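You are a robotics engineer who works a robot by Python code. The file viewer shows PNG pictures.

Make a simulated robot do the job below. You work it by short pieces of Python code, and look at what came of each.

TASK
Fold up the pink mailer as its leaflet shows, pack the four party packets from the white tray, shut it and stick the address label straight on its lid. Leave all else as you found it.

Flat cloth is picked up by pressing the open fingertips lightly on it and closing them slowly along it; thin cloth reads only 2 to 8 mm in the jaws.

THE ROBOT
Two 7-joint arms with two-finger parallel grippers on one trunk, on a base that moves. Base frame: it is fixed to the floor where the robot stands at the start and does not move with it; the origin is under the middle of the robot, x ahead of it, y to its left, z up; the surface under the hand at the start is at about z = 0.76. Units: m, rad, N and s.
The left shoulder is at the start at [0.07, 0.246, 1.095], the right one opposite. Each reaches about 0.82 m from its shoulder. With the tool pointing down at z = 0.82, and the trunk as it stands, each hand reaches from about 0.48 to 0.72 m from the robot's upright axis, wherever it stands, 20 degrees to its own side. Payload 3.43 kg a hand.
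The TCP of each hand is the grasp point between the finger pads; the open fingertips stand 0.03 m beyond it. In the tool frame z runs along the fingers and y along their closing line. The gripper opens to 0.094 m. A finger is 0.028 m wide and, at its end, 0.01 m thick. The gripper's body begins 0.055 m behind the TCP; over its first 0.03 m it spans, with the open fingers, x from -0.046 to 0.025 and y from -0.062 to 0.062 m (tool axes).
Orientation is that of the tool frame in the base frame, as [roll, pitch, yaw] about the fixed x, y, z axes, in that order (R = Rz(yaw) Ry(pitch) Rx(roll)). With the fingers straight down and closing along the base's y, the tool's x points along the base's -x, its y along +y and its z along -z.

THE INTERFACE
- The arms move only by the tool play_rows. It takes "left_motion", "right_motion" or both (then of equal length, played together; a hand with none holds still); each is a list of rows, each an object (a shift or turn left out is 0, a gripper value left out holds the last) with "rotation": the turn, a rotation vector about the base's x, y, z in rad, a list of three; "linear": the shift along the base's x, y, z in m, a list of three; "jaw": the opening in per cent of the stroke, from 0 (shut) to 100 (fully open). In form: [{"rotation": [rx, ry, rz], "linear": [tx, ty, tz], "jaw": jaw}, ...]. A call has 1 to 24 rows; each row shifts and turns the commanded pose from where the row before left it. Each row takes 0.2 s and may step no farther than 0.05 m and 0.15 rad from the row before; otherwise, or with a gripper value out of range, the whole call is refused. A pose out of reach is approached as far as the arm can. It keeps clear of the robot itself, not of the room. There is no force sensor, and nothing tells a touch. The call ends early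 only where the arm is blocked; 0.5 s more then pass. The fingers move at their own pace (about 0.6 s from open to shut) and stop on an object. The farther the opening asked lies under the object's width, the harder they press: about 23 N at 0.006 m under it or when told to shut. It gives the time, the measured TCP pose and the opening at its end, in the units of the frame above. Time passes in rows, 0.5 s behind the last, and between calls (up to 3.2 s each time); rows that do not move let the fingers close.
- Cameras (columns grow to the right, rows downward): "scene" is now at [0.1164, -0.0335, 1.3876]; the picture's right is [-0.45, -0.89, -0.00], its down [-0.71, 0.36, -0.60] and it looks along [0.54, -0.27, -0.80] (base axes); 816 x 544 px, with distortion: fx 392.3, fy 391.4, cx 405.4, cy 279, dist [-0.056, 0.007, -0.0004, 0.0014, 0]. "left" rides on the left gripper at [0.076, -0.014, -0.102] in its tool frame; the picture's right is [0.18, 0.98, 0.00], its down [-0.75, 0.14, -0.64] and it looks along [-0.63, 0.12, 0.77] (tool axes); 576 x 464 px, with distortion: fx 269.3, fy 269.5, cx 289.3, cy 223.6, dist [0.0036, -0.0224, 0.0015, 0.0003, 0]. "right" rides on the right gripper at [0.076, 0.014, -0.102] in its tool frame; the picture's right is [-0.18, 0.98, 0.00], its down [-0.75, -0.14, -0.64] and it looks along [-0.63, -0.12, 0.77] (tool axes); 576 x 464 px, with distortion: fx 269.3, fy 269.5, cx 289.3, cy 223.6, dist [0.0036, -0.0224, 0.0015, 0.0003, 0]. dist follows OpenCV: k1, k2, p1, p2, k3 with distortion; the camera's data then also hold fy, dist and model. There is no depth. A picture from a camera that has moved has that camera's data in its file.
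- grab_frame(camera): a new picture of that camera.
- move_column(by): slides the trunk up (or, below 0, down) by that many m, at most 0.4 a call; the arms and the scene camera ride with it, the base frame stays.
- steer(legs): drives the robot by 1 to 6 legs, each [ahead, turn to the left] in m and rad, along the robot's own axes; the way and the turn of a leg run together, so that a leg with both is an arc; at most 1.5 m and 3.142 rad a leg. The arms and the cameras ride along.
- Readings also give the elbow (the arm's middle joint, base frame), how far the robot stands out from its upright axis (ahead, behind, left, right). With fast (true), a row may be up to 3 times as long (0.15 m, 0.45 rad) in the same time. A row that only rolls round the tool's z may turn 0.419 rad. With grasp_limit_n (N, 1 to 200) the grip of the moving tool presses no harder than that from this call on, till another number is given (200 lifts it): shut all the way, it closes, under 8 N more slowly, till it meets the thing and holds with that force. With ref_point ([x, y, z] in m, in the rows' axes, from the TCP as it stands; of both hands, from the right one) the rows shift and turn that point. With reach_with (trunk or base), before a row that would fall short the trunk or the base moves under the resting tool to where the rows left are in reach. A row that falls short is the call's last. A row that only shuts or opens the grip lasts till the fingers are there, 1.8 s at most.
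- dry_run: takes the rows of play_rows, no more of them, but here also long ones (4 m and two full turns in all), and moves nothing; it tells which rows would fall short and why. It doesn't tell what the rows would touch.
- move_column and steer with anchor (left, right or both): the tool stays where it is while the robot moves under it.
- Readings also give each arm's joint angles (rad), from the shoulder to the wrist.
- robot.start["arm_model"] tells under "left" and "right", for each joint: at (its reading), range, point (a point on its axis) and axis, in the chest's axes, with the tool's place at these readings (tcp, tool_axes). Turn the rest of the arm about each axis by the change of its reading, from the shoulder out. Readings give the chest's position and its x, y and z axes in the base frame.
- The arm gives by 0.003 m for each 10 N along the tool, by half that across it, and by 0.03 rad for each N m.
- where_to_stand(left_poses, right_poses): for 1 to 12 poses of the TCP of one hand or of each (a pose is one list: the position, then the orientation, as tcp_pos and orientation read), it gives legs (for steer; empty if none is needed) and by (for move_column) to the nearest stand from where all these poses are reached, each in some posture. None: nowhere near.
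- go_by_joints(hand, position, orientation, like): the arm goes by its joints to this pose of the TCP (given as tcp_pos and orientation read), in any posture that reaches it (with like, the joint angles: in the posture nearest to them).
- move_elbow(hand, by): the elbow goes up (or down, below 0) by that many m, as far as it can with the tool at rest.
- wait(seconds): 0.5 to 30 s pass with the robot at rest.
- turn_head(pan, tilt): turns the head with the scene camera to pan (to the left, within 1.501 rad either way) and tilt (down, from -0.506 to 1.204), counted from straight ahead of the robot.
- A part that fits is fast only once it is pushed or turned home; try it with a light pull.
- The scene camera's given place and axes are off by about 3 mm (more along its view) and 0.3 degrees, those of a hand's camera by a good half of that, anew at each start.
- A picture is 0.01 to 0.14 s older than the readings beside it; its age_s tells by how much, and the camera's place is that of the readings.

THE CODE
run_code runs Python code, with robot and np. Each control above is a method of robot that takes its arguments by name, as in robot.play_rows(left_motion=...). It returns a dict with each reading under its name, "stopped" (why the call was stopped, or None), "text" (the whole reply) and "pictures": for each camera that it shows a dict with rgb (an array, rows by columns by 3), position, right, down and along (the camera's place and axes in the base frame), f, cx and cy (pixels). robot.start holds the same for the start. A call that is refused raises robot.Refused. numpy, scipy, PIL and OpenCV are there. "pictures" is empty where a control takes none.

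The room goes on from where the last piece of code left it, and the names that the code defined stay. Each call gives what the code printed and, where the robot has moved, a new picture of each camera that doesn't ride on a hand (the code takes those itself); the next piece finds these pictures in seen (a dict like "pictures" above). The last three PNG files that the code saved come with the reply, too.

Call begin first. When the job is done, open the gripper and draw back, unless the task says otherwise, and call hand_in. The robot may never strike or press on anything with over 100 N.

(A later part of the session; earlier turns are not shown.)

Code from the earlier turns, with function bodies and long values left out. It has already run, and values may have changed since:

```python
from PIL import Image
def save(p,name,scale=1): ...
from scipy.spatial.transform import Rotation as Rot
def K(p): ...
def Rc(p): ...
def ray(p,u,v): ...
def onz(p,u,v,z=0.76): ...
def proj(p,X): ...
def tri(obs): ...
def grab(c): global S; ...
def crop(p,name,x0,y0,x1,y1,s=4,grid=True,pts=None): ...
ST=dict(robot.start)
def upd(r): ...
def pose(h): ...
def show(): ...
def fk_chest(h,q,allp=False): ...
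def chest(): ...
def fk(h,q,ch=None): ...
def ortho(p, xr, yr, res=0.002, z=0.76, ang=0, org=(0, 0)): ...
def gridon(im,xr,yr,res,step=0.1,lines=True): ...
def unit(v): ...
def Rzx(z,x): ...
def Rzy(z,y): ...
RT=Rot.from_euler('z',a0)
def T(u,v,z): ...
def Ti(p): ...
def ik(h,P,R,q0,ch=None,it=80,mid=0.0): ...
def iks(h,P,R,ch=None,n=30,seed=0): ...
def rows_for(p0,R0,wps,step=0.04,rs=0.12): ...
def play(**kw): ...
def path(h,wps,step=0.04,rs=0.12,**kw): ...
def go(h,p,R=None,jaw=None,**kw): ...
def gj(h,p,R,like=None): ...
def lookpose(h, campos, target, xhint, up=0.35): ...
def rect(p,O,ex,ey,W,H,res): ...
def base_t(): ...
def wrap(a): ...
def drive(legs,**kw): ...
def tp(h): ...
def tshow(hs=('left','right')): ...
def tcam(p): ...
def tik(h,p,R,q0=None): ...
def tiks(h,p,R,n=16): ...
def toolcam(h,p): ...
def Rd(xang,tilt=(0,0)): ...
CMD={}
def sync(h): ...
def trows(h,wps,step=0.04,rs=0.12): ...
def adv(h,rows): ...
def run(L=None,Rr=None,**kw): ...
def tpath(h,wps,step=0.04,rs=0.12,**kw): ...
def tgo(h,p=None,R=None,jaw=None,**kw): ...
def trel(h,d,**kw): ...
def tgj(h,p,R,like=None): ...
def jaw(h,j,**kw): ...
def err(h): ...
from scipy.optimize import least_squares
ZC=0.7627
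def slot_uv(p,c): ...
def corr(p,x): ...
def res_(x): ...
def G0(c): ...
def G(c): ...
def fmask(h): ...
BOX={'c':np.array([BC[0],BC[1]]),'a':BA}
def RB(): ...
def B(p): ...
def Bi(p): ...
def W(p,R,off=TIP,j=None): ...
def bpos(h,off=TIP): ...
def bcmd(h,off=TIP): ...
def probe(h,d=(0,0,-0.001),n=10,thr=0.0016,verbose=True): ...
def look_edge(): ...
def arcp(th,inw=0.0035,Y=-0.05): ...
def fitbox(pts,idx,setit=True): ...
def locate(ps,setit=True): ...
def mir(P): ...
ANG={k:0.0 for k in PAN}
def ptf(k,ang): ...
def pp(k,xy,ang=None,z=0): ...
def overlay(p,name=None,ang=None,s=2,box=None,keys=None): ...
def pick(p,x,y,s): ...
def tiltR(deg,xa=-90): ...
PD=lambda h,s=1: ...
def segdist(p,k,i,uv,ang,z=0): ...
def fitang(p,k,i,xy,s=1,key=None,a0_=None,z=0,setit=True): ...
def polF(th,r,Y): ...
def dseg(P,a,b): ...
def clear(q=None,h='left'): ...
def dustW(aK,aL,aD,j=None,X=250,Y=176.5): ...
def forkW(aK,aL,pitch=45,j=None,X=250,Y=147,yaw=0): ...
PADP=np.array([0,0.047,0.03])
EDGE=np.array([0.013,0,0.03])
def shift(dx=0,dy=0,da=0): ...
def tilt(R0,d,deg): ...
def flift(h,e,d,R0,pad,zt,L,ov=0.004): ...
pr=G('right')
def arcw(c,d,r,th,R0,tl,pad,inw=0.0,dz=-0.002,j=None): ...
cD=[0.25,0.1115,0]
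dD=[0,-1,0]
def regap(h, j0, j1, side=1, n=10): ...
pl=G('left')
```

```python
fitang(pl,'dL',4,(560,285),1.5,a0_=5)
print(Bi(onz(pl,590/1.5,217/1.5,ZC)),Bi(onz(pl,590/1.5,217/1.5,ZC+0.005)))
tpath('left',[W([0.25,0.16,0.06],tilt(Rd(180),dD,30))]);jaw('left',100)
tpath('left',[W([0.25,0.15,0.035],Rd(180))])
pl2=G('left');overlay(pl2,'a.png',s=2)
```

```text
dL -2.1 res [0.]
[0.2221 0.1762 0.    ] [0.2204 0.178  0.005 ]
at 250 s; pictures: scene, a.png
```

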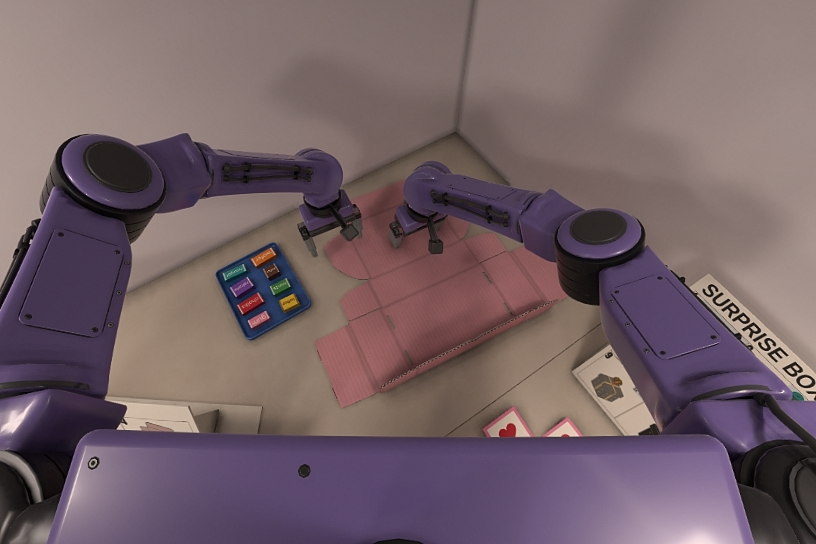

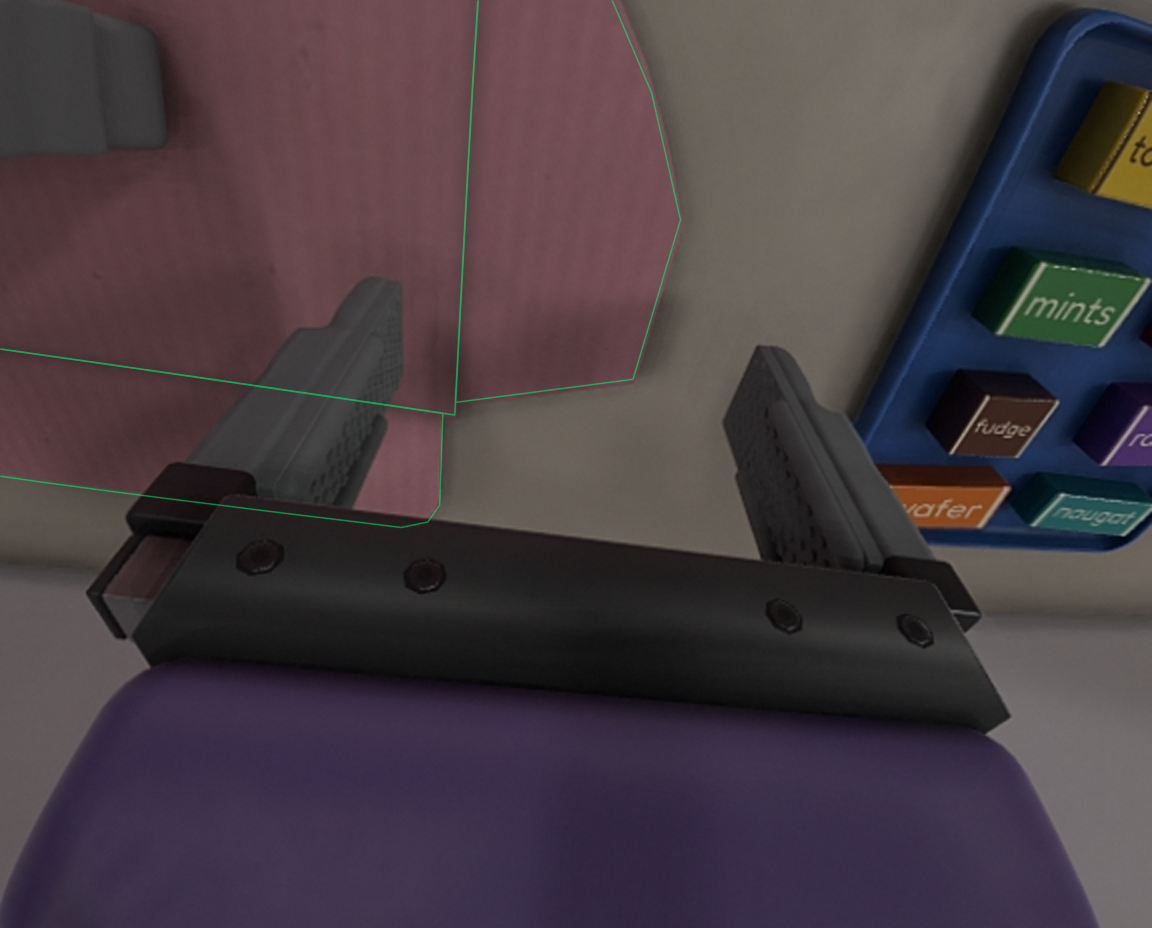

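```python
def flift2(h,e,d,R0,pad,zt,L,peak,ov=0.004,ov2=0.007,rel=0.03):
    e=np.array(e,float);d=np.array(d,float);R=tilt(R0,d,1.7);Z=np.array([0,0,1.]);c=e+L*d
    tpath(h,[W(e-0.007*d+0.02*Z,R,pad),W(e-0.007*d+0.002*Z,R,pad)],step=0.02)
    tpath(h,[W(e-0.007*d+(zt-0.0007)*Z,R,pad),W(e-0.002*d+(zt-0.0007)*Z,R,pad)],step=0.002)
    wps=[W(e+o*d+(zt-0.0005)*Z,R,pad) for o in np.linspace(0,ov,3)]
    for th in [1,2.5,5,8,12,16,21,26,31,36,41,46,52,58,64,70]:
        th=min(th,peak);t=np.radians(th);o=ov+(ov2-ov)*min(1,th/10)
        wps.append(W(c-d*((L-0.5*o)*np.cos(t)-0.5*o)+Z*(zt+(L-0.5*o)*np.sin(t)),R,pad))
        if th>=peak: break
    tpath(h,wps,step=0.008);print('lifted',(bpos(h,pad)-e).round(4),err(h)[1])
flift2('left',[0.249,0.1755,0],[0,-1,0],Rd(180),PADP,-0.0028,0.064,46)
pl=G('left');a=overlay(pl,s=1.4,ang={'dL':47})
Image.fromarray(a).save('a.png')
```

```text
lifted [ 0.0025 -0.0235  0.0402] [ 0.001 -0.001  0.002]
at 256 s; pictures: scene, a.png
```

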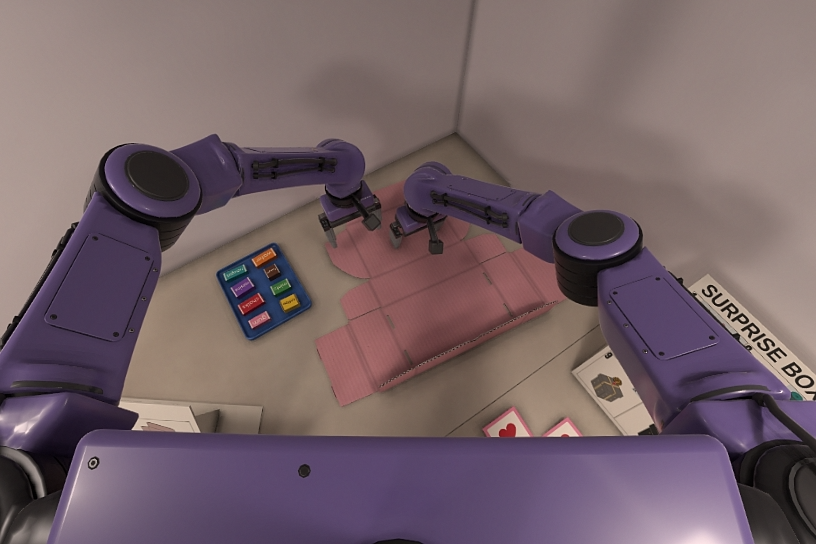

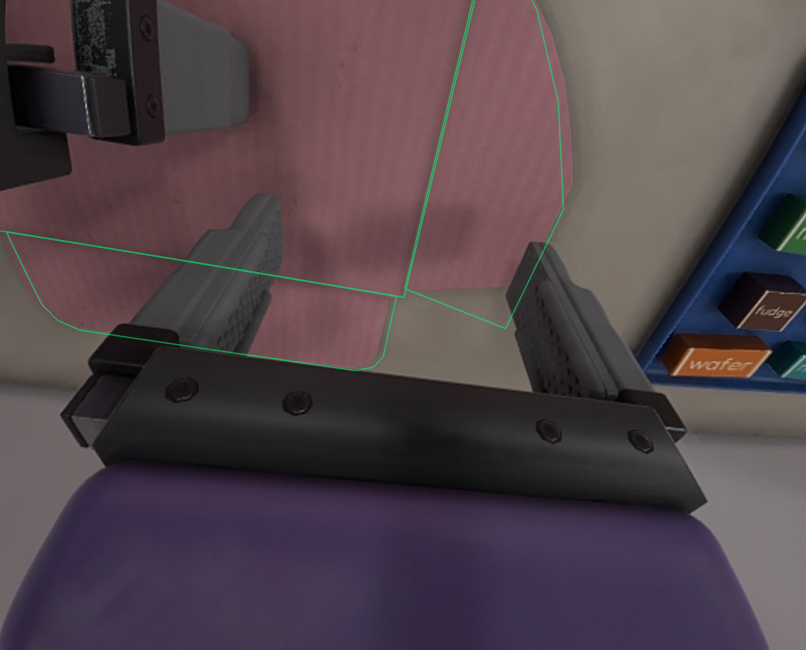

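```python
fitang(pl,'dL',5,(500,288),1.4,a0_=10)
tpath('left',[W([0.25,0.19,0.05],Rd(180),PADP),W([0.25,0.195,0.04],tilt(Rd(180),dD,35),PADP)])
pl=G('left');overlay(pl,'a.png',s=2);print(clear())
```

```text
dL 8.6 res [0.]
{'up': np.float64(0.133), 'fore': np.float64(0.157), 'hand': np.float64(0.262), 'cam': np.float64(0.282), 'wrist': [0.85, -0.41, 1.01], 'elb': [0.76, -0.16, 1.21]}
at 258 s; pictures: scene, a.png
```

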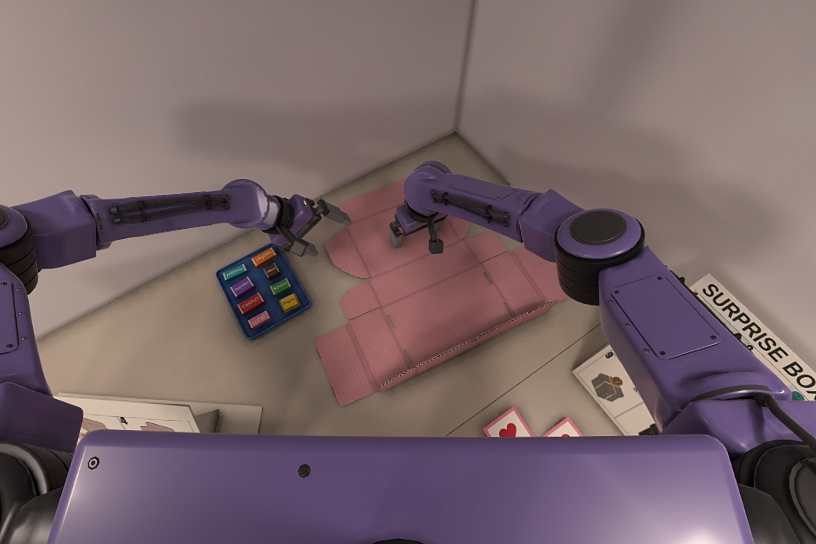

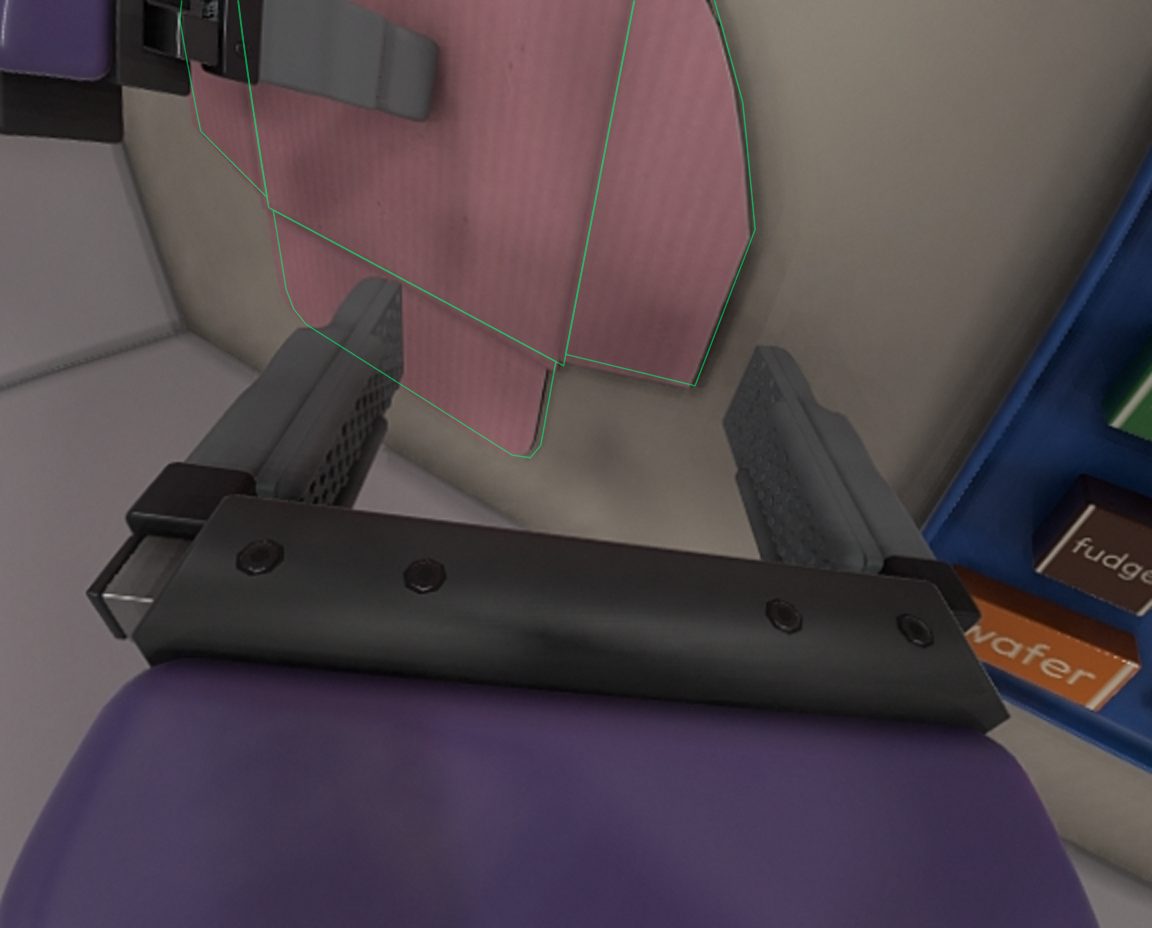

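```python
shift(0,-0.001,-0.4)
R0=Rd(180)
tpath('left',[W([0.25,0.186,0.012],tilt(R0,dD,25),PADP),W([0.25,0.183,0.003],tilt(R0,dD,25),PADP)],step=0.01)
tpath('left',[W([0.25,y,z],tilt(R0,dD,tl),PADP) for y,z,tl in[(0.175,0.003,25),(0.170,0.0035,27),(0.166,0.006,33),(0.161,0.010,40),(0.155,0.015,45),(0.147,0.02,45),(0.1387,0.0216,45)]],step=0.004,rs=0.06)
print(err('left'),bpos('left',PADP),clear())
pl=G('left');overlay(pl,'a.png',s=1.5,ang={'dL':45})
```

```text
(array([ 0.0006, -0.0003,  0.0006]), array([-0.002, -0.001,  0.   ])) [0.2506 0.1383 0.0221] {'up': np.float64(0.094), 'fore': np.float64(0.117), 'hand': np.float64(0.279), 'cam': np.float64(0.313), 'wrist': [0.85, -0.44, 0.97], 'elb': [0.75, -0.17, 1.15]}
at 263 s; pictures: scene, a.png
```

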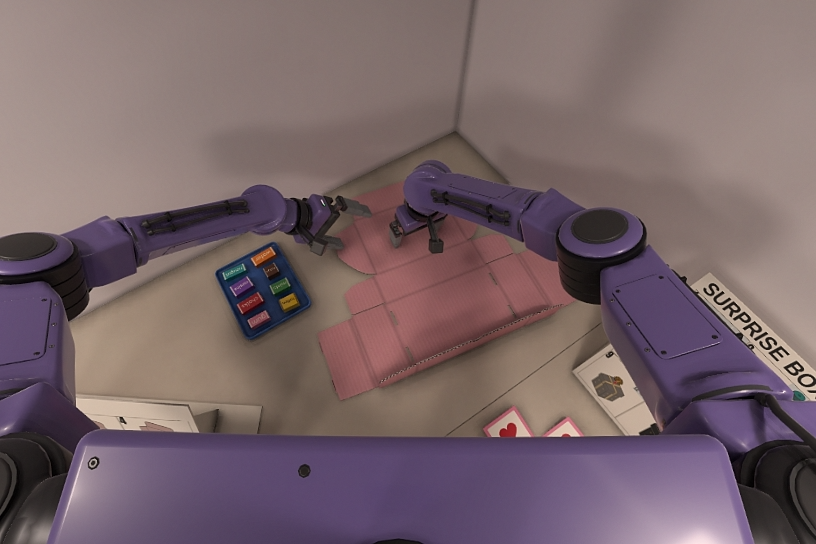

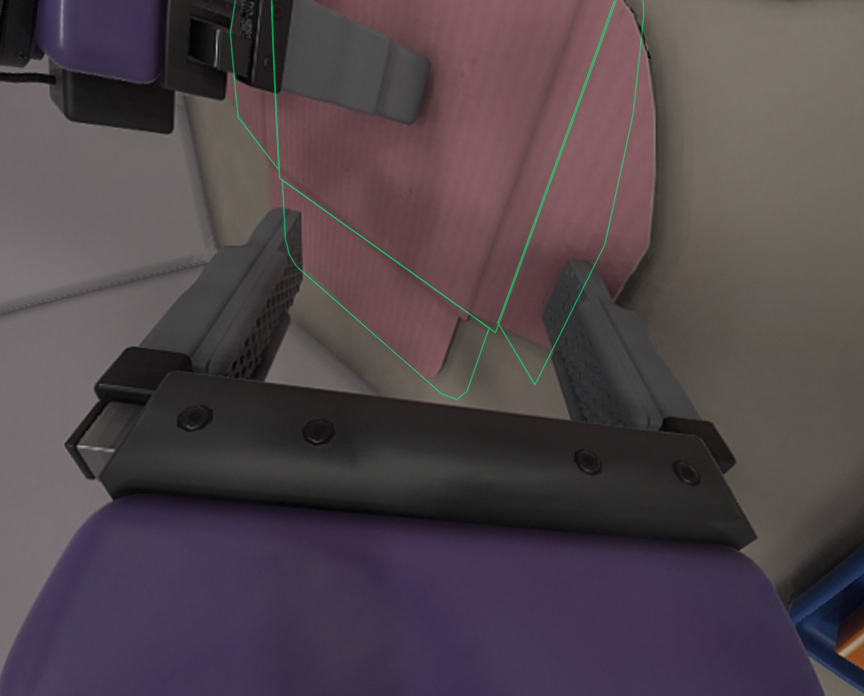

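```python
tpath('left',[W([0.25,0.165,0.04],tilt(R0,dD,45),PADP),W([0.24,0.19,0.035],tilt(R0,dD,50),PADP)],step=0.02)
upd(robot.wait(seconds=0.5));p1=G('left');print(clear())
tpath('left',[W([0.24,0.13,0.05],Rd(180))]);upd(robot.wait(seconds=0.5));p2=G('left')
save(p1,'a.png',2);save(p2,'b.png',2)
```

```text
{'up': np.float64(0.076), 'fore': np.float64(0.087), 'hand': np.float64(0.237), 'cam': np.float64(0.26), 'wrist': [0.85, -0.37, 0.97], 'elb': [0.73, -0.11, 1.15]}
at 267 s; pictures: scene, a.png, b.png
```

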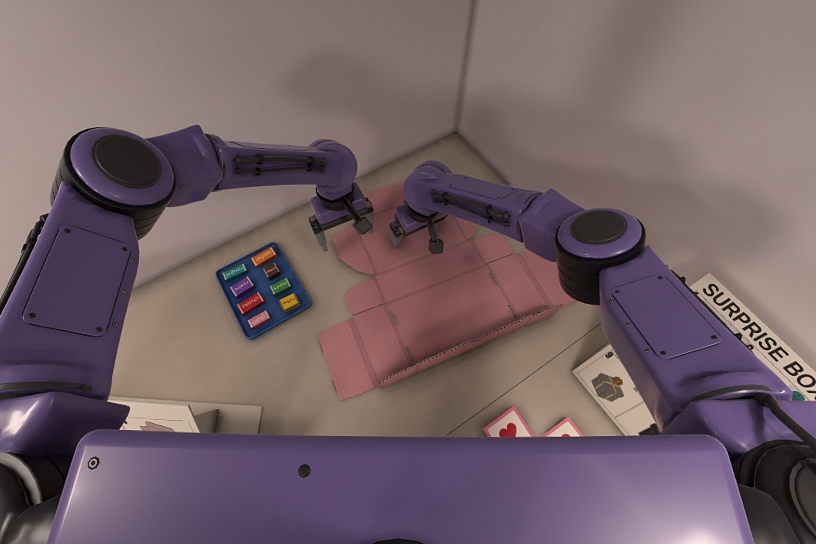

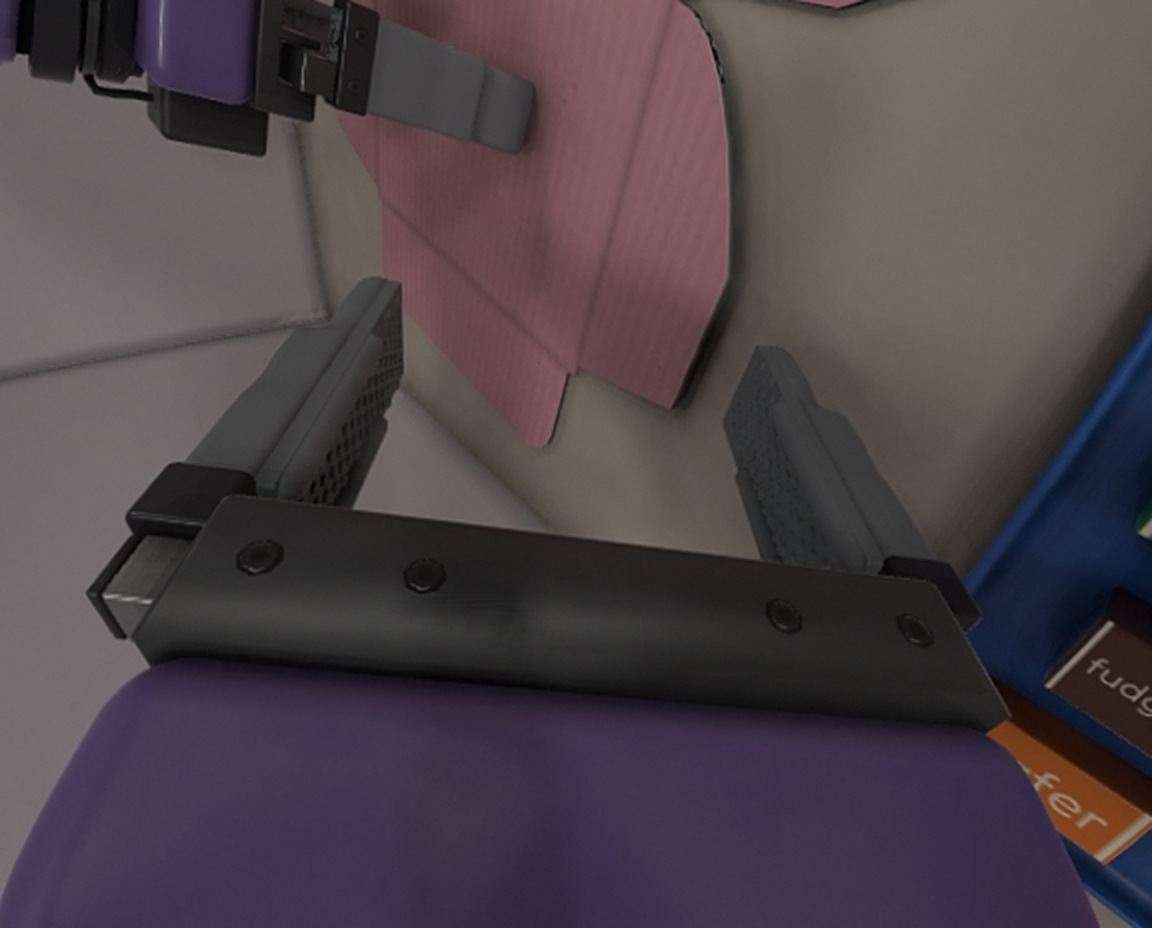

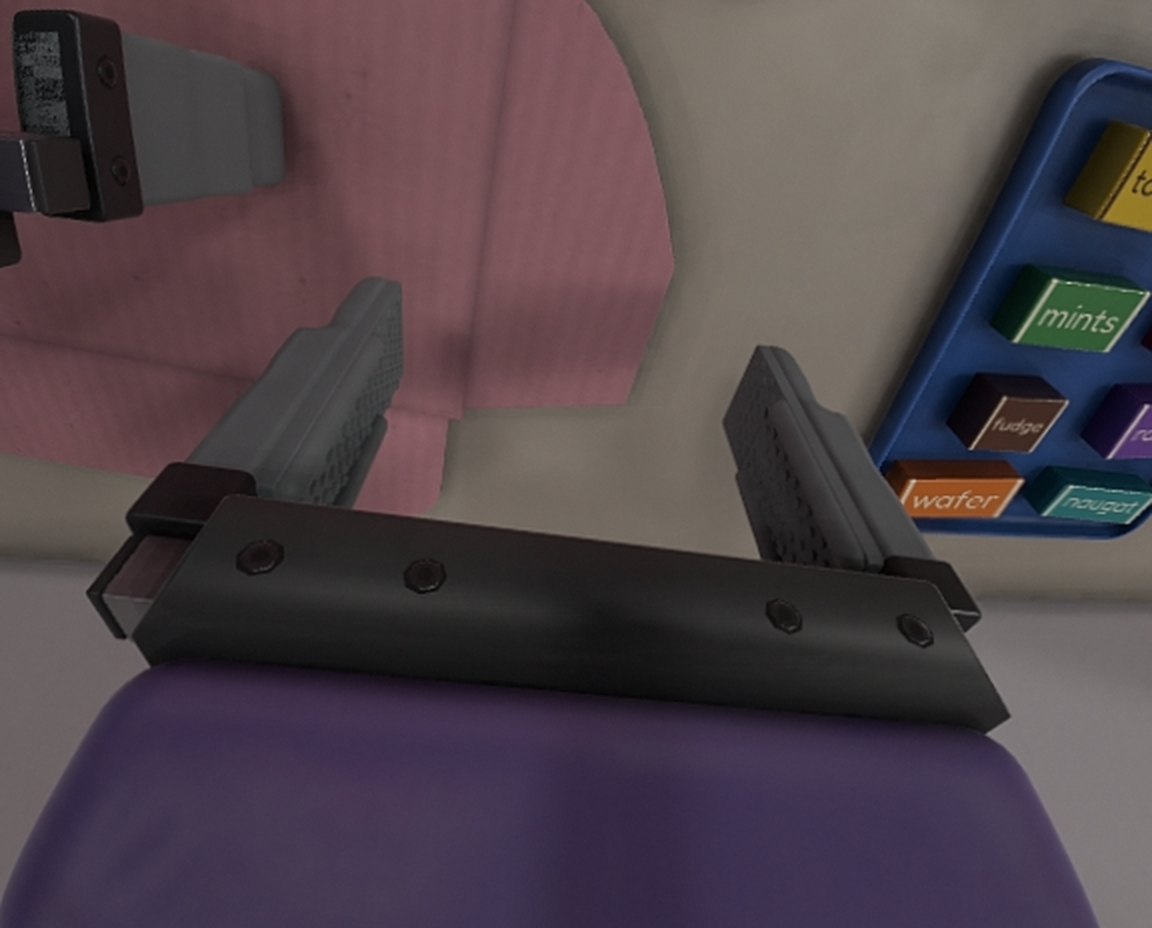

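```python
def fit(obs,keys=(),pose_=True,setit=True,prior=None):
    c0,a0_=BOX['c'].copy(),BOX['a'];A0=dict(ANG)
    def setx(x):
        if pose_: BOX['c']=c0+x[:2]/1000;BOX['a']=a0_+np.radians(x[2])
        for i,k in enumerate(keys): ANG[k]=A0[k]+x[3+i]
    def f(x):
        setx(x);r=[]
        for o in obs:
            p,k,w,xy,s=o[:5];z=o[5] if len(o)>5 else 0;uv=((xy[0]+.5)/s-.5,(xy[1]+.5)/s-.5)
            if isinstance(w,int): r.append(1000*segdist(p,k,w,uv,None,z))
            else:
                X=B(pp(k,w,None,z));r+=list((proj(p,X)[0]-uv)*np.linalg.norm(X-p['position'])/p['f']*1000)
        return np.r_[r,x*(np.array(prior) if prior is not None else 0.01)]
    sol=least_squares(f,np.zeros(3+len(keys)));setx(sol.x)
    print('box',BOX['c'].round(4),round(np.degrees(BOX['a']),2),'d',sol.x[:3].round(1),{k:round(ANG[k],1) for k in keys},'res',sol.fun[:-len(sol.x)].round(1))
    if not setit: BOX['c'],BOX['a']=c0,a0_;ANG.update(A0)
print(tri([(p1,(727-.5)/2,(273-.5)/2),(p2,(673-.5)/2,(266-.5)/2)]),tri([(p1,(671-.5)/2,(407-.5)/2),(p2,(628-.5)/2,(402-.5)/2)]),tri([(p1,(577-.5)/2,(374-.5)/2),(p2,(463-.5)/2,(418-.5)/2)]))
pr=G('right')
fit([(p1,'dL',(220,175.5),(726,273),2),(p1,'dL',(278,175.5),(671,407),2),(p2,'dL',(220,175.5),(673,266),2),(p2,'dL',(278,175.5),(628,402),2),
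     (p1,'lid',(305,111.5),(577,375),2),(p2,'lid',(305,111.5),(463,419),2),(p2,'lid',2,(510,40),2),(p1,'lid',2,(660,35),2),(p2,'lid',1,(20,340),2),(p1,'lid',1,(386,203),2)],keys=['dL'])
overlay(p1,'a.png',s=2);overlay(pr,'b.png',s=1.5)
```

```text
(array([ 0.8127, -0.5344,  0.7695]), [array([-0.7,  1.2]), array([ 0.3, -1.3])]) (array([ 0.8683, -0.5428,  0.7708]), [array([-0., -0.]), array([0., 0.])]) (array([ 0.8872, -0.6103,  0.7609]), [array([-0.3,  0.4]), array([ 0.1, -0.5])])
box [ 0.5666 -0.6702] -9.42 d [-1.7 -6.3 -2.5] {'dL': np.float64(6.6)} res [ 0.3  0.9 -0.   0.7  1.3 -1.  -0.5  0.6 -1.4 -0.9 -0.1 -0.9 -0.2  0.2 -0.7  1.7]
at 267 s; pictures: a.png, b.png
```

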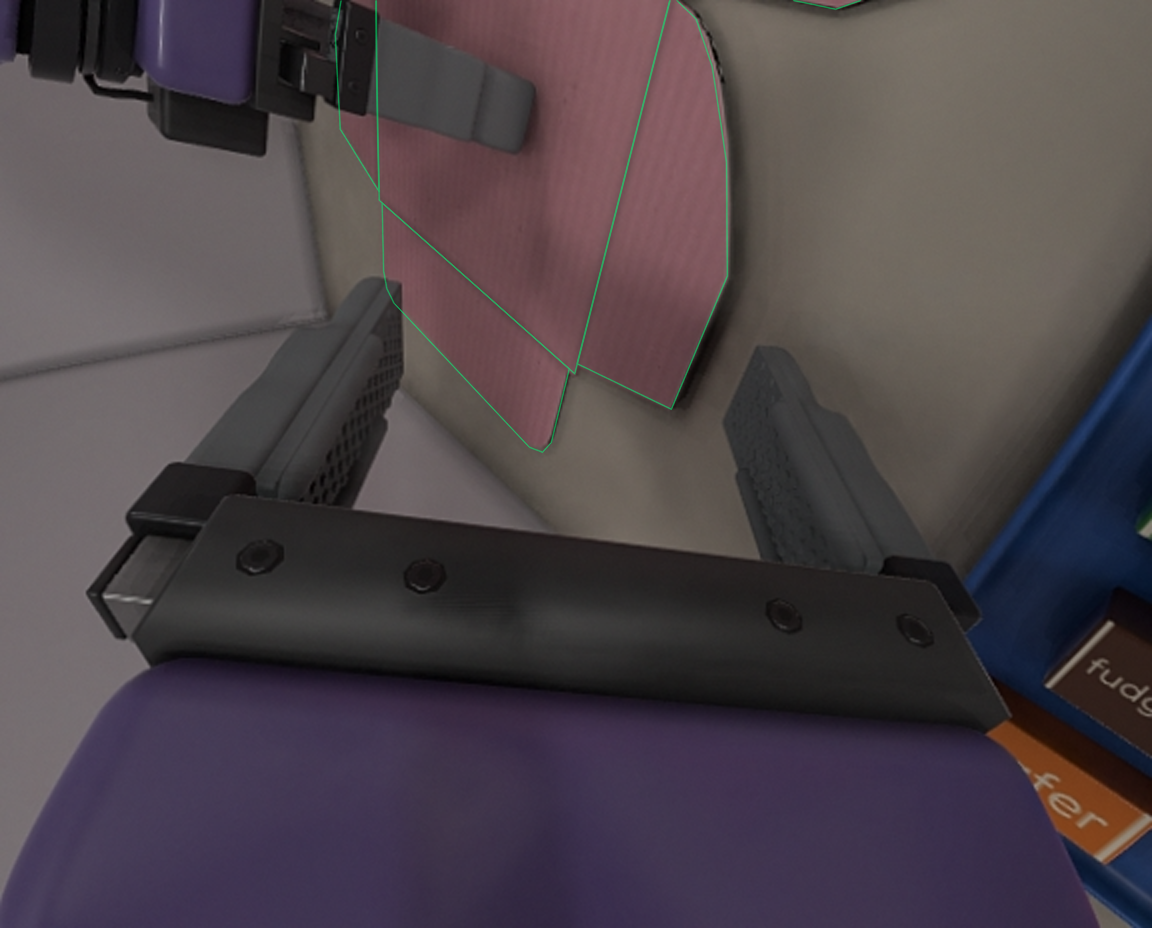

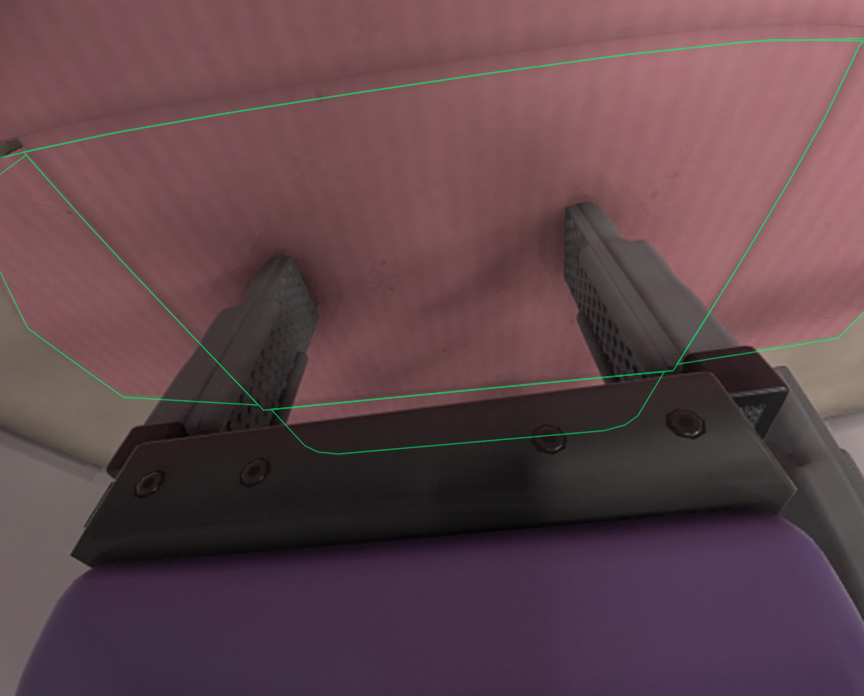

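```python
Rv=tilt(R0,dD,2)
tpath('left',[W([0.25,0.185,0.02],Rv,PADP),W([0.25,0.183,0.002],Rv,PADP)],step=0.015)
tpath('left',[W([0.25,0.181,-0.002],Rv,PADP),W([0.25,0.174,-0.002],Rv,PADP)],step=0.002);print(err('left'))
wps=[]
for th,ov in[(7,0.002),(10,0.0025),(14,0.003),(18,0.003),(22,0.003),(26,0.0035),(30,0.004)]:
    t=np.radians(th);wps.append(W([0.25,0.1115+0.064*np.cos(t)-ov,-0.002+0.064*np.sin(t)-0.0078],Rv,PADP))
tpath('left',wps,step=0.006);print(err('left'),bpos('left',PADP))
pl=G('left');overlay(pl,'a.png',s=2,ang={'dL':31})
```

```text
(array([ 0.0031,  0.0009, -0.0001]), array([ 0.002, -0.006,  0.005]))
(array([ 0.0026,  0.0025, -0.0001]), array([ 0.011, -0.006,  0.001])) [0.2522 0.1661 0.0226]
at 272 s; pictures: scene, a.png
```

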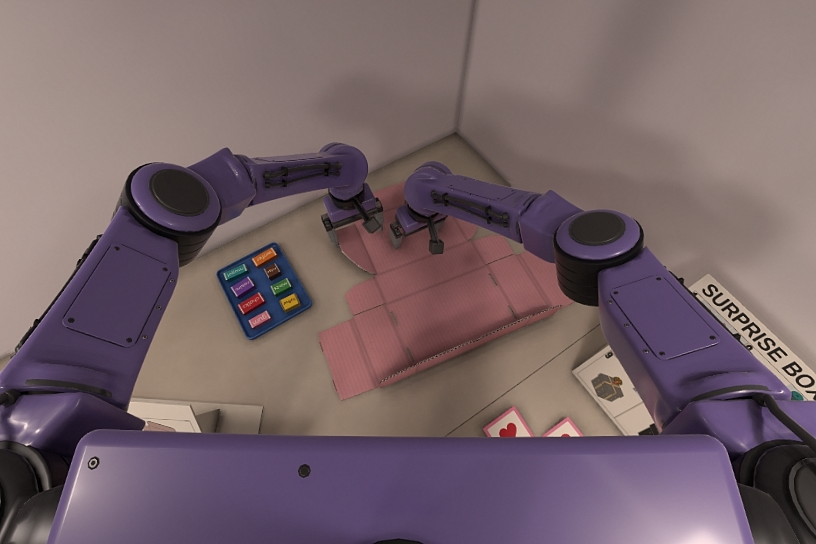

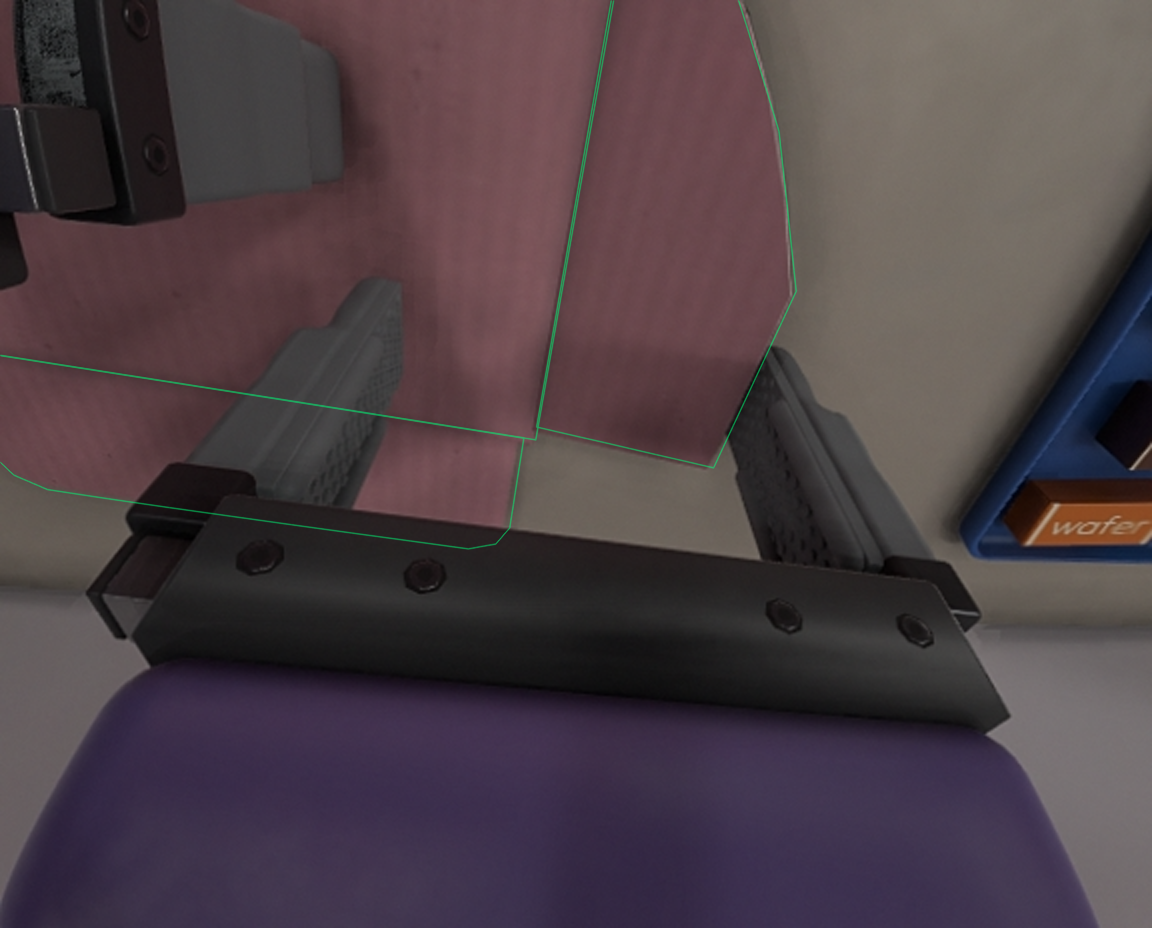

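```python
PC=np.array([0,0.047,0.022])
tpath('left',[arcw(cD,dD,0.064,t,R0,tl,PC,inw) for t,tl,inw in[(32,12,0.003),(33,22,0.003),(34,32,0.003),(35,42,0.003)]],step=0.006,rs=0.06);print(err('left'))
tpath('left',[arcw(cD,dD,r,t,R0,tl,PADP,0) for r,t,tl in[(0.046,38,45),(0.034,41,45)]],step=0.005,rs=0.06)
print(err('left'),bpos('left',PADP),clear())
pl=G('left');overlay(pl,'a.png',s=1.5,ang={'dL':45})
```

```text
(array([ 0.0042,  0.0008, -0.0005]), array([-0.001,  0.002, -0.003]))
(array([0.0042, 0.0037, 0.0017]), array([ 0.009,  0.002, -0.002])) [0.2534 0.142  0.0222] {'up': np.float64(0.095), 'fore': np.float64(0.12), 'hand': np.float64(0.297), 'cam': np.float64(0.327), 'wrist': [0.86, -0.45, 0.97], 'elb': [0.74, -0.19, 1.15]}
at 276 s; pictures: scene, a.png
```

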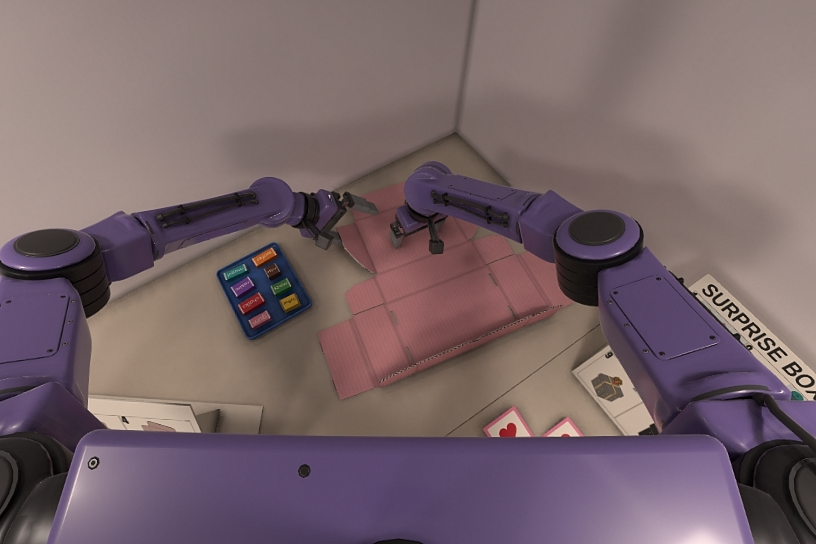

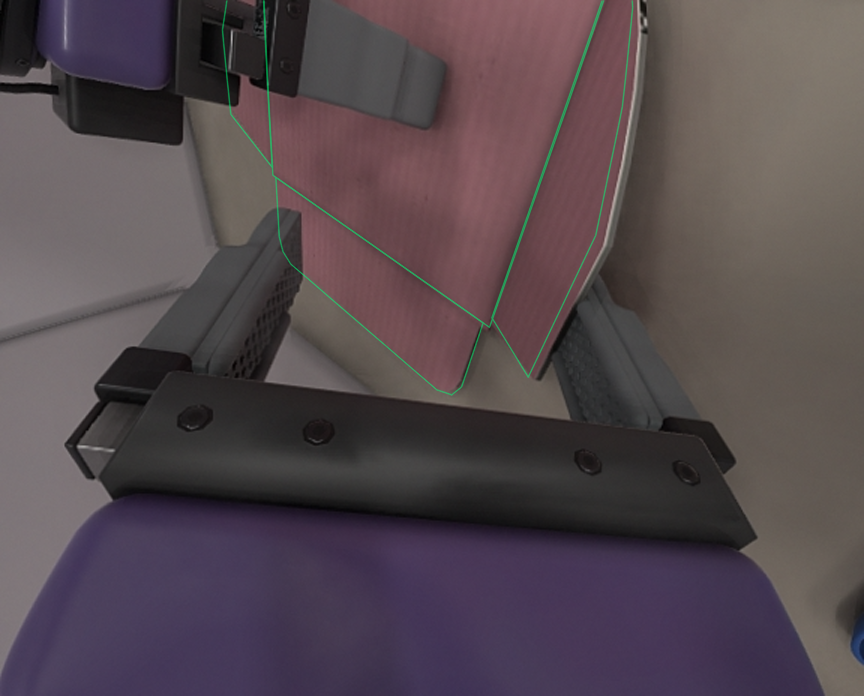

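```python
regap('left',100,6)
print(ST['left_opening'],err('left'),bpos('left'),clear())
pl=G('left');overlay(pl,'a.png',s=1.5,ang={'dL':45})
trel('right',[0,0,0.012],step=0.004);print(err('left'),err('right'))
Rh=tiltR(18,180)
tpath('right',[W([0.15,-0.02,0.10],tiltR(12,180),EDGE),W([-0.03,0.03,0.10],Rh,EDGE),W([-0.035,0.04,0.02],Rh,EDGE)])
pr=G('right');overlay(pr,'b.png',s=1.5,ang={'dL':45});tshow()
```

```text
0.0062 (array([0.005 , 0.0034, 0.0017]), array([ 0.002, -0.   ,  0.   ])) [0.2544 0.1394 0.0239] {'up': np.float64(0.073), 'fore': np.float64(0.093), 'hand': np.float64(0.289), 'cam': np.float64(0.318), 'wrist': [0.86, -0.42, 0.94], 'elb': [0.73, -0.18, 1.13]}
(array([ 0.0044, -0.0007, -0.0008]), array([-0.001,  0.   ,  0.002])) (array([0.0041, 0.0001, 0.0033]), array([ 0.003, -0.001,  0.002]))
left tcp [ 0.8436 -0.5574  0.8052] x [-0.99  0.16 -0.  ] z [-0.11 -0.7  -0.71] open 0.0062 q [1.11, 0.67, 1.37, 1.2, -0.68, -0.53, 0.42] elb [ 0.74 -0.18  1.13]
right tcp [ 0.5449 -0.6259  0.817 ] x [-0.94  0.16 -0.31] z [ 0.3  -0.05 -0.95] open 0.0932 q [1.43, 0.56, 0.93, 2.05, -2.14, -1.12, 1.76] elb [ 0.34 -0.85  1.19]
at 283 s; pictures: scene, a.png, b.png
```

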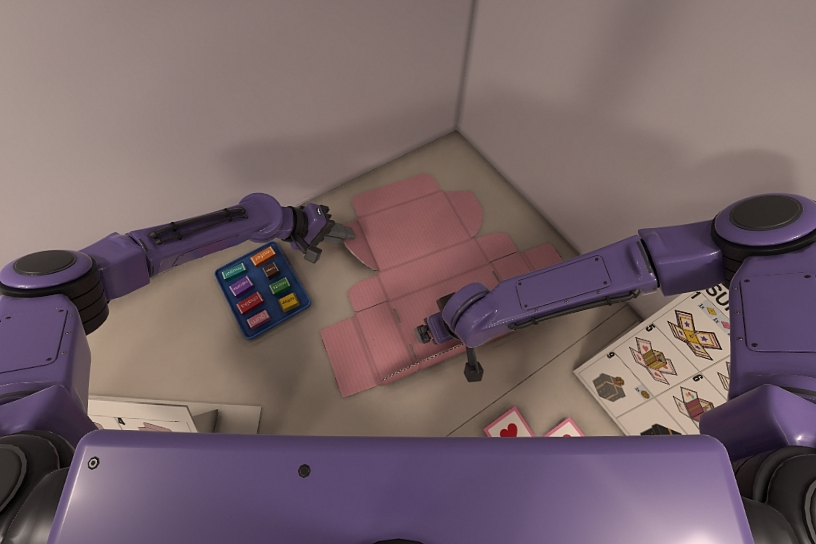

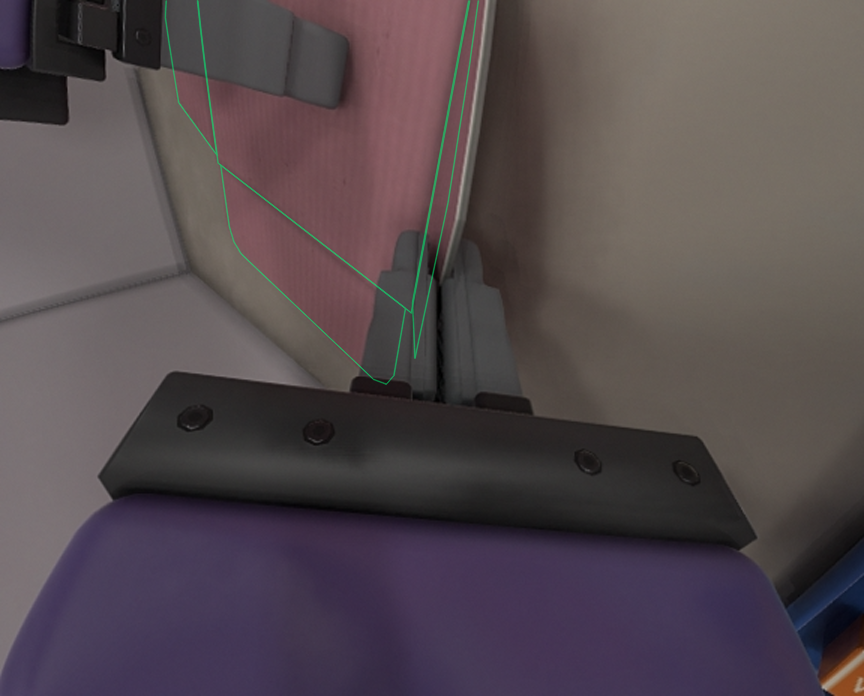

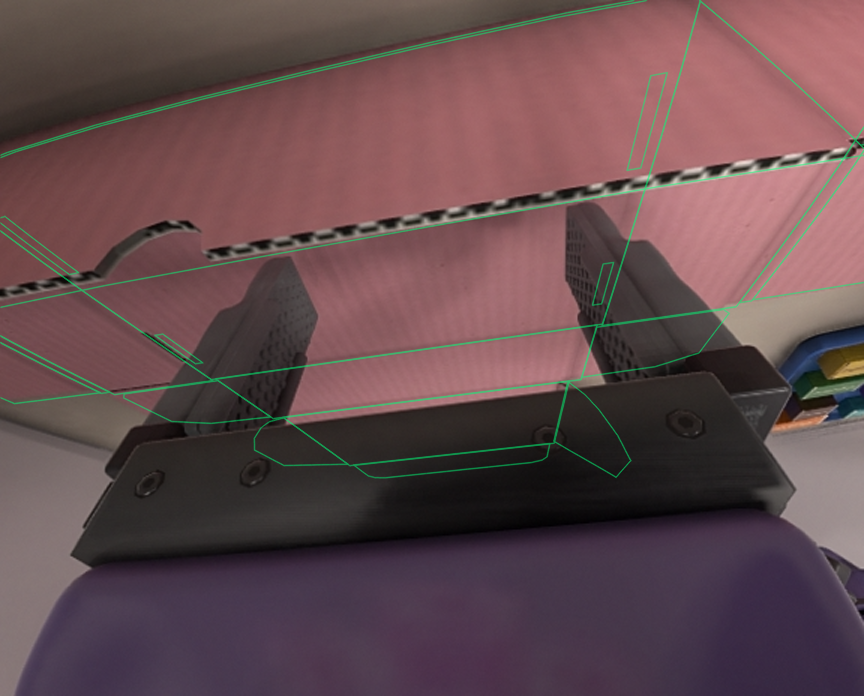

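```python
print(base_t(),err('left'),err('right'))
def rebias(h,f=1.0):
    e=tp(h)[0]-CMD[h][0];CMD[h]=(CMD[h][0]+f*e,CMD[h][1])
rebias('left');rebias('right',0.8)
tpath('right',[W([-0.035,0.04,0.002],Rh,EDGE)],step=0.01)
tpath('right',[W([-0.035,0.04,-0.005],Rh,EDGE)],step=0.002);print(err('right'))
def leadK(seq,**kw): tpath('left',[forkW(*a,**kw)[0] for a in seq],step=0.012,rs=0.08)
leadK([(0,0),(5,0),(10,0),(20,0),(30,0),(40,-3),(50,-6),(60,-10)]);print(err('left'),clear())
ANG.update(K=60,lid=-10,dL=33)
pl=G('left');overlay(pl,'a.png',s=1.5);sc=G('scene');overlay(sc,'b.png',s=3,box=(280,160,600,440))
```

```text
(np.float64(0.2777278498337832), np.float64(-0.3582083352278441), np.float64(-33.373299924659214)) (array([ 0.0048, -0.0006, -0.001 ]), array([-0.002,  0.   ,  0.004])) (array([ 0.0032, -0.0004,  0.0018]), array([-0.   ,  0.001, -0.001]))
(array([0.0019, 0.0007, 0.0055]), array([-0.001, -0.001,  0.001]))
(array([-0.0019, -0.0009,  0.0001]), array([ 0.001, -0.003,  0.   ])) {'up': np.float64(0.141), 'fore': np.float64(0.149), 'hand': np.float64(0.199), 'cam': np.float64(0.207), 'wrist': [0.77, -0.4, 1.07], 'elb': [0.75, -0.11, 1.23]}
at 289 s; pictures: scene, a.png, b.png
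```

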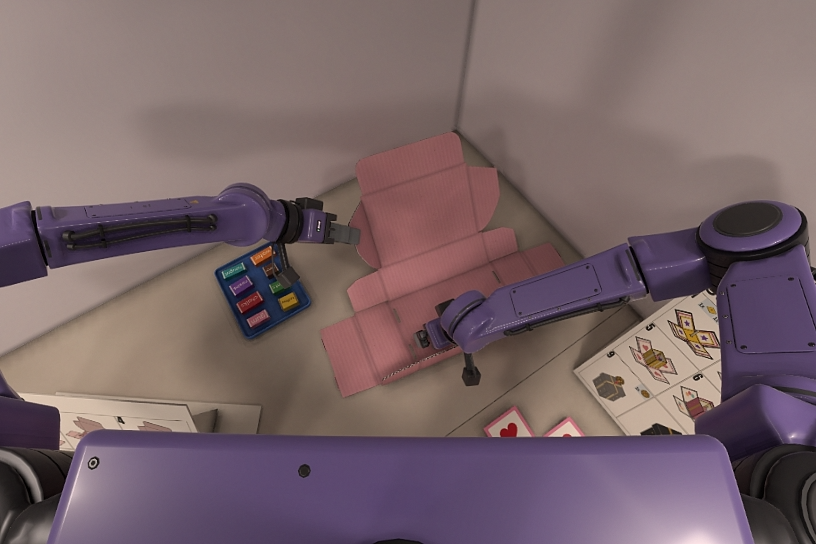

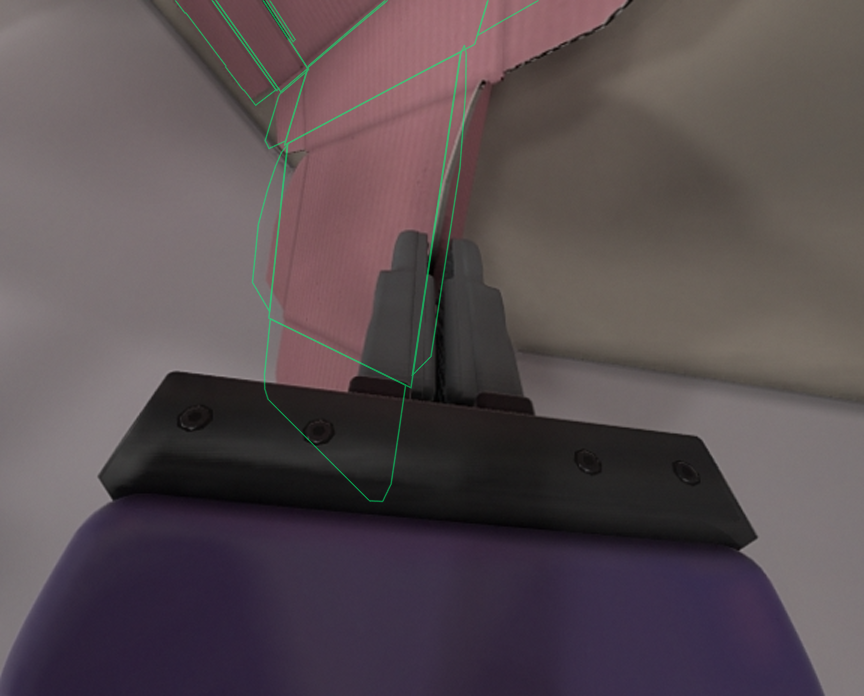

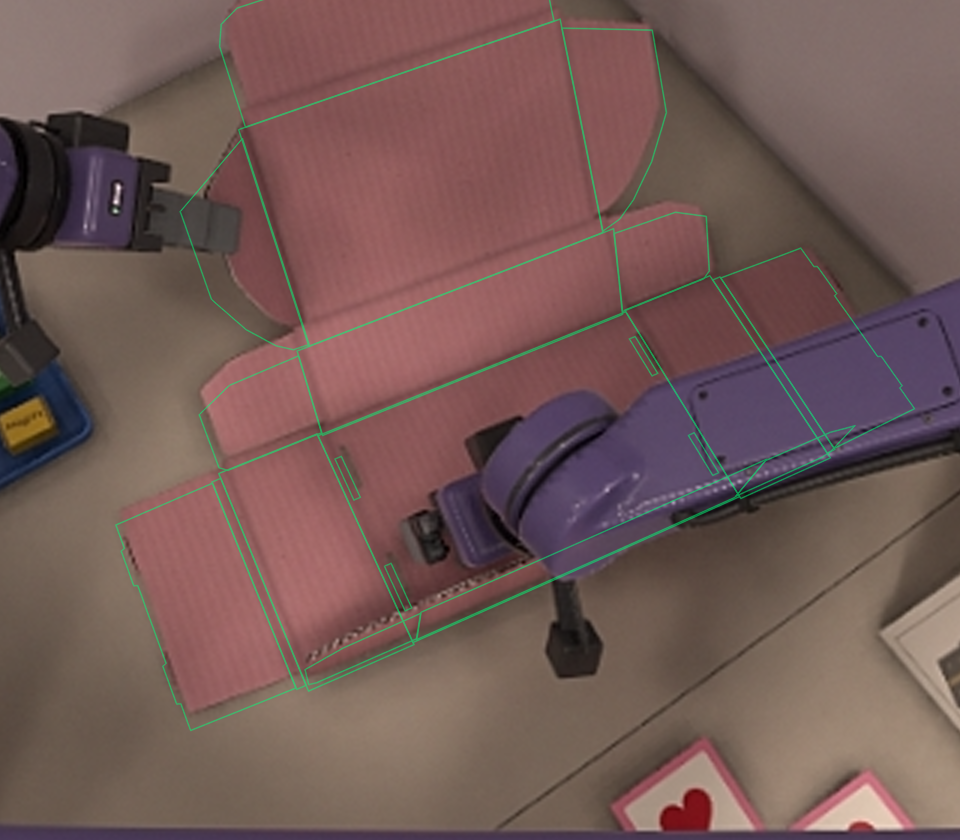

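```python
pr=G('right')
save(pr,'b.png',1.5);crop(pl,'a.png',160,0,440,280,s=4,grid=False)
fit([(pl,'lid',(154,111.5),(484,83),1.5),(pl,'lid',(154,-111.5),(306,151),1.5),(pl,'lid',(305,-111.5),(283,319),1.5),(pl,'lid',1,(360,358),1.5),(pl,'dL',2,(455,140),1.5),(pl,'K',3,(350,30),1.5)],keys=['K','lid','dL'],prior=[.3,.3,.5,.01,.01,.01])
overlay(pl,'c.png',s=1.5)
```

```text
box [ 0.5679 -0.6712] -10.32 d [ 1.2 -1.  -0.9] {'K': np.float64(46.4), 'lid': np.float64(4.7), 'dL': np.float64(48.3)} res [ 1.  -0.4 -1.   1.2 -0.5 -0.3 -1.5 -0.  -0.5]
at 289 s; pictures: b.png, a.png, c.png
```

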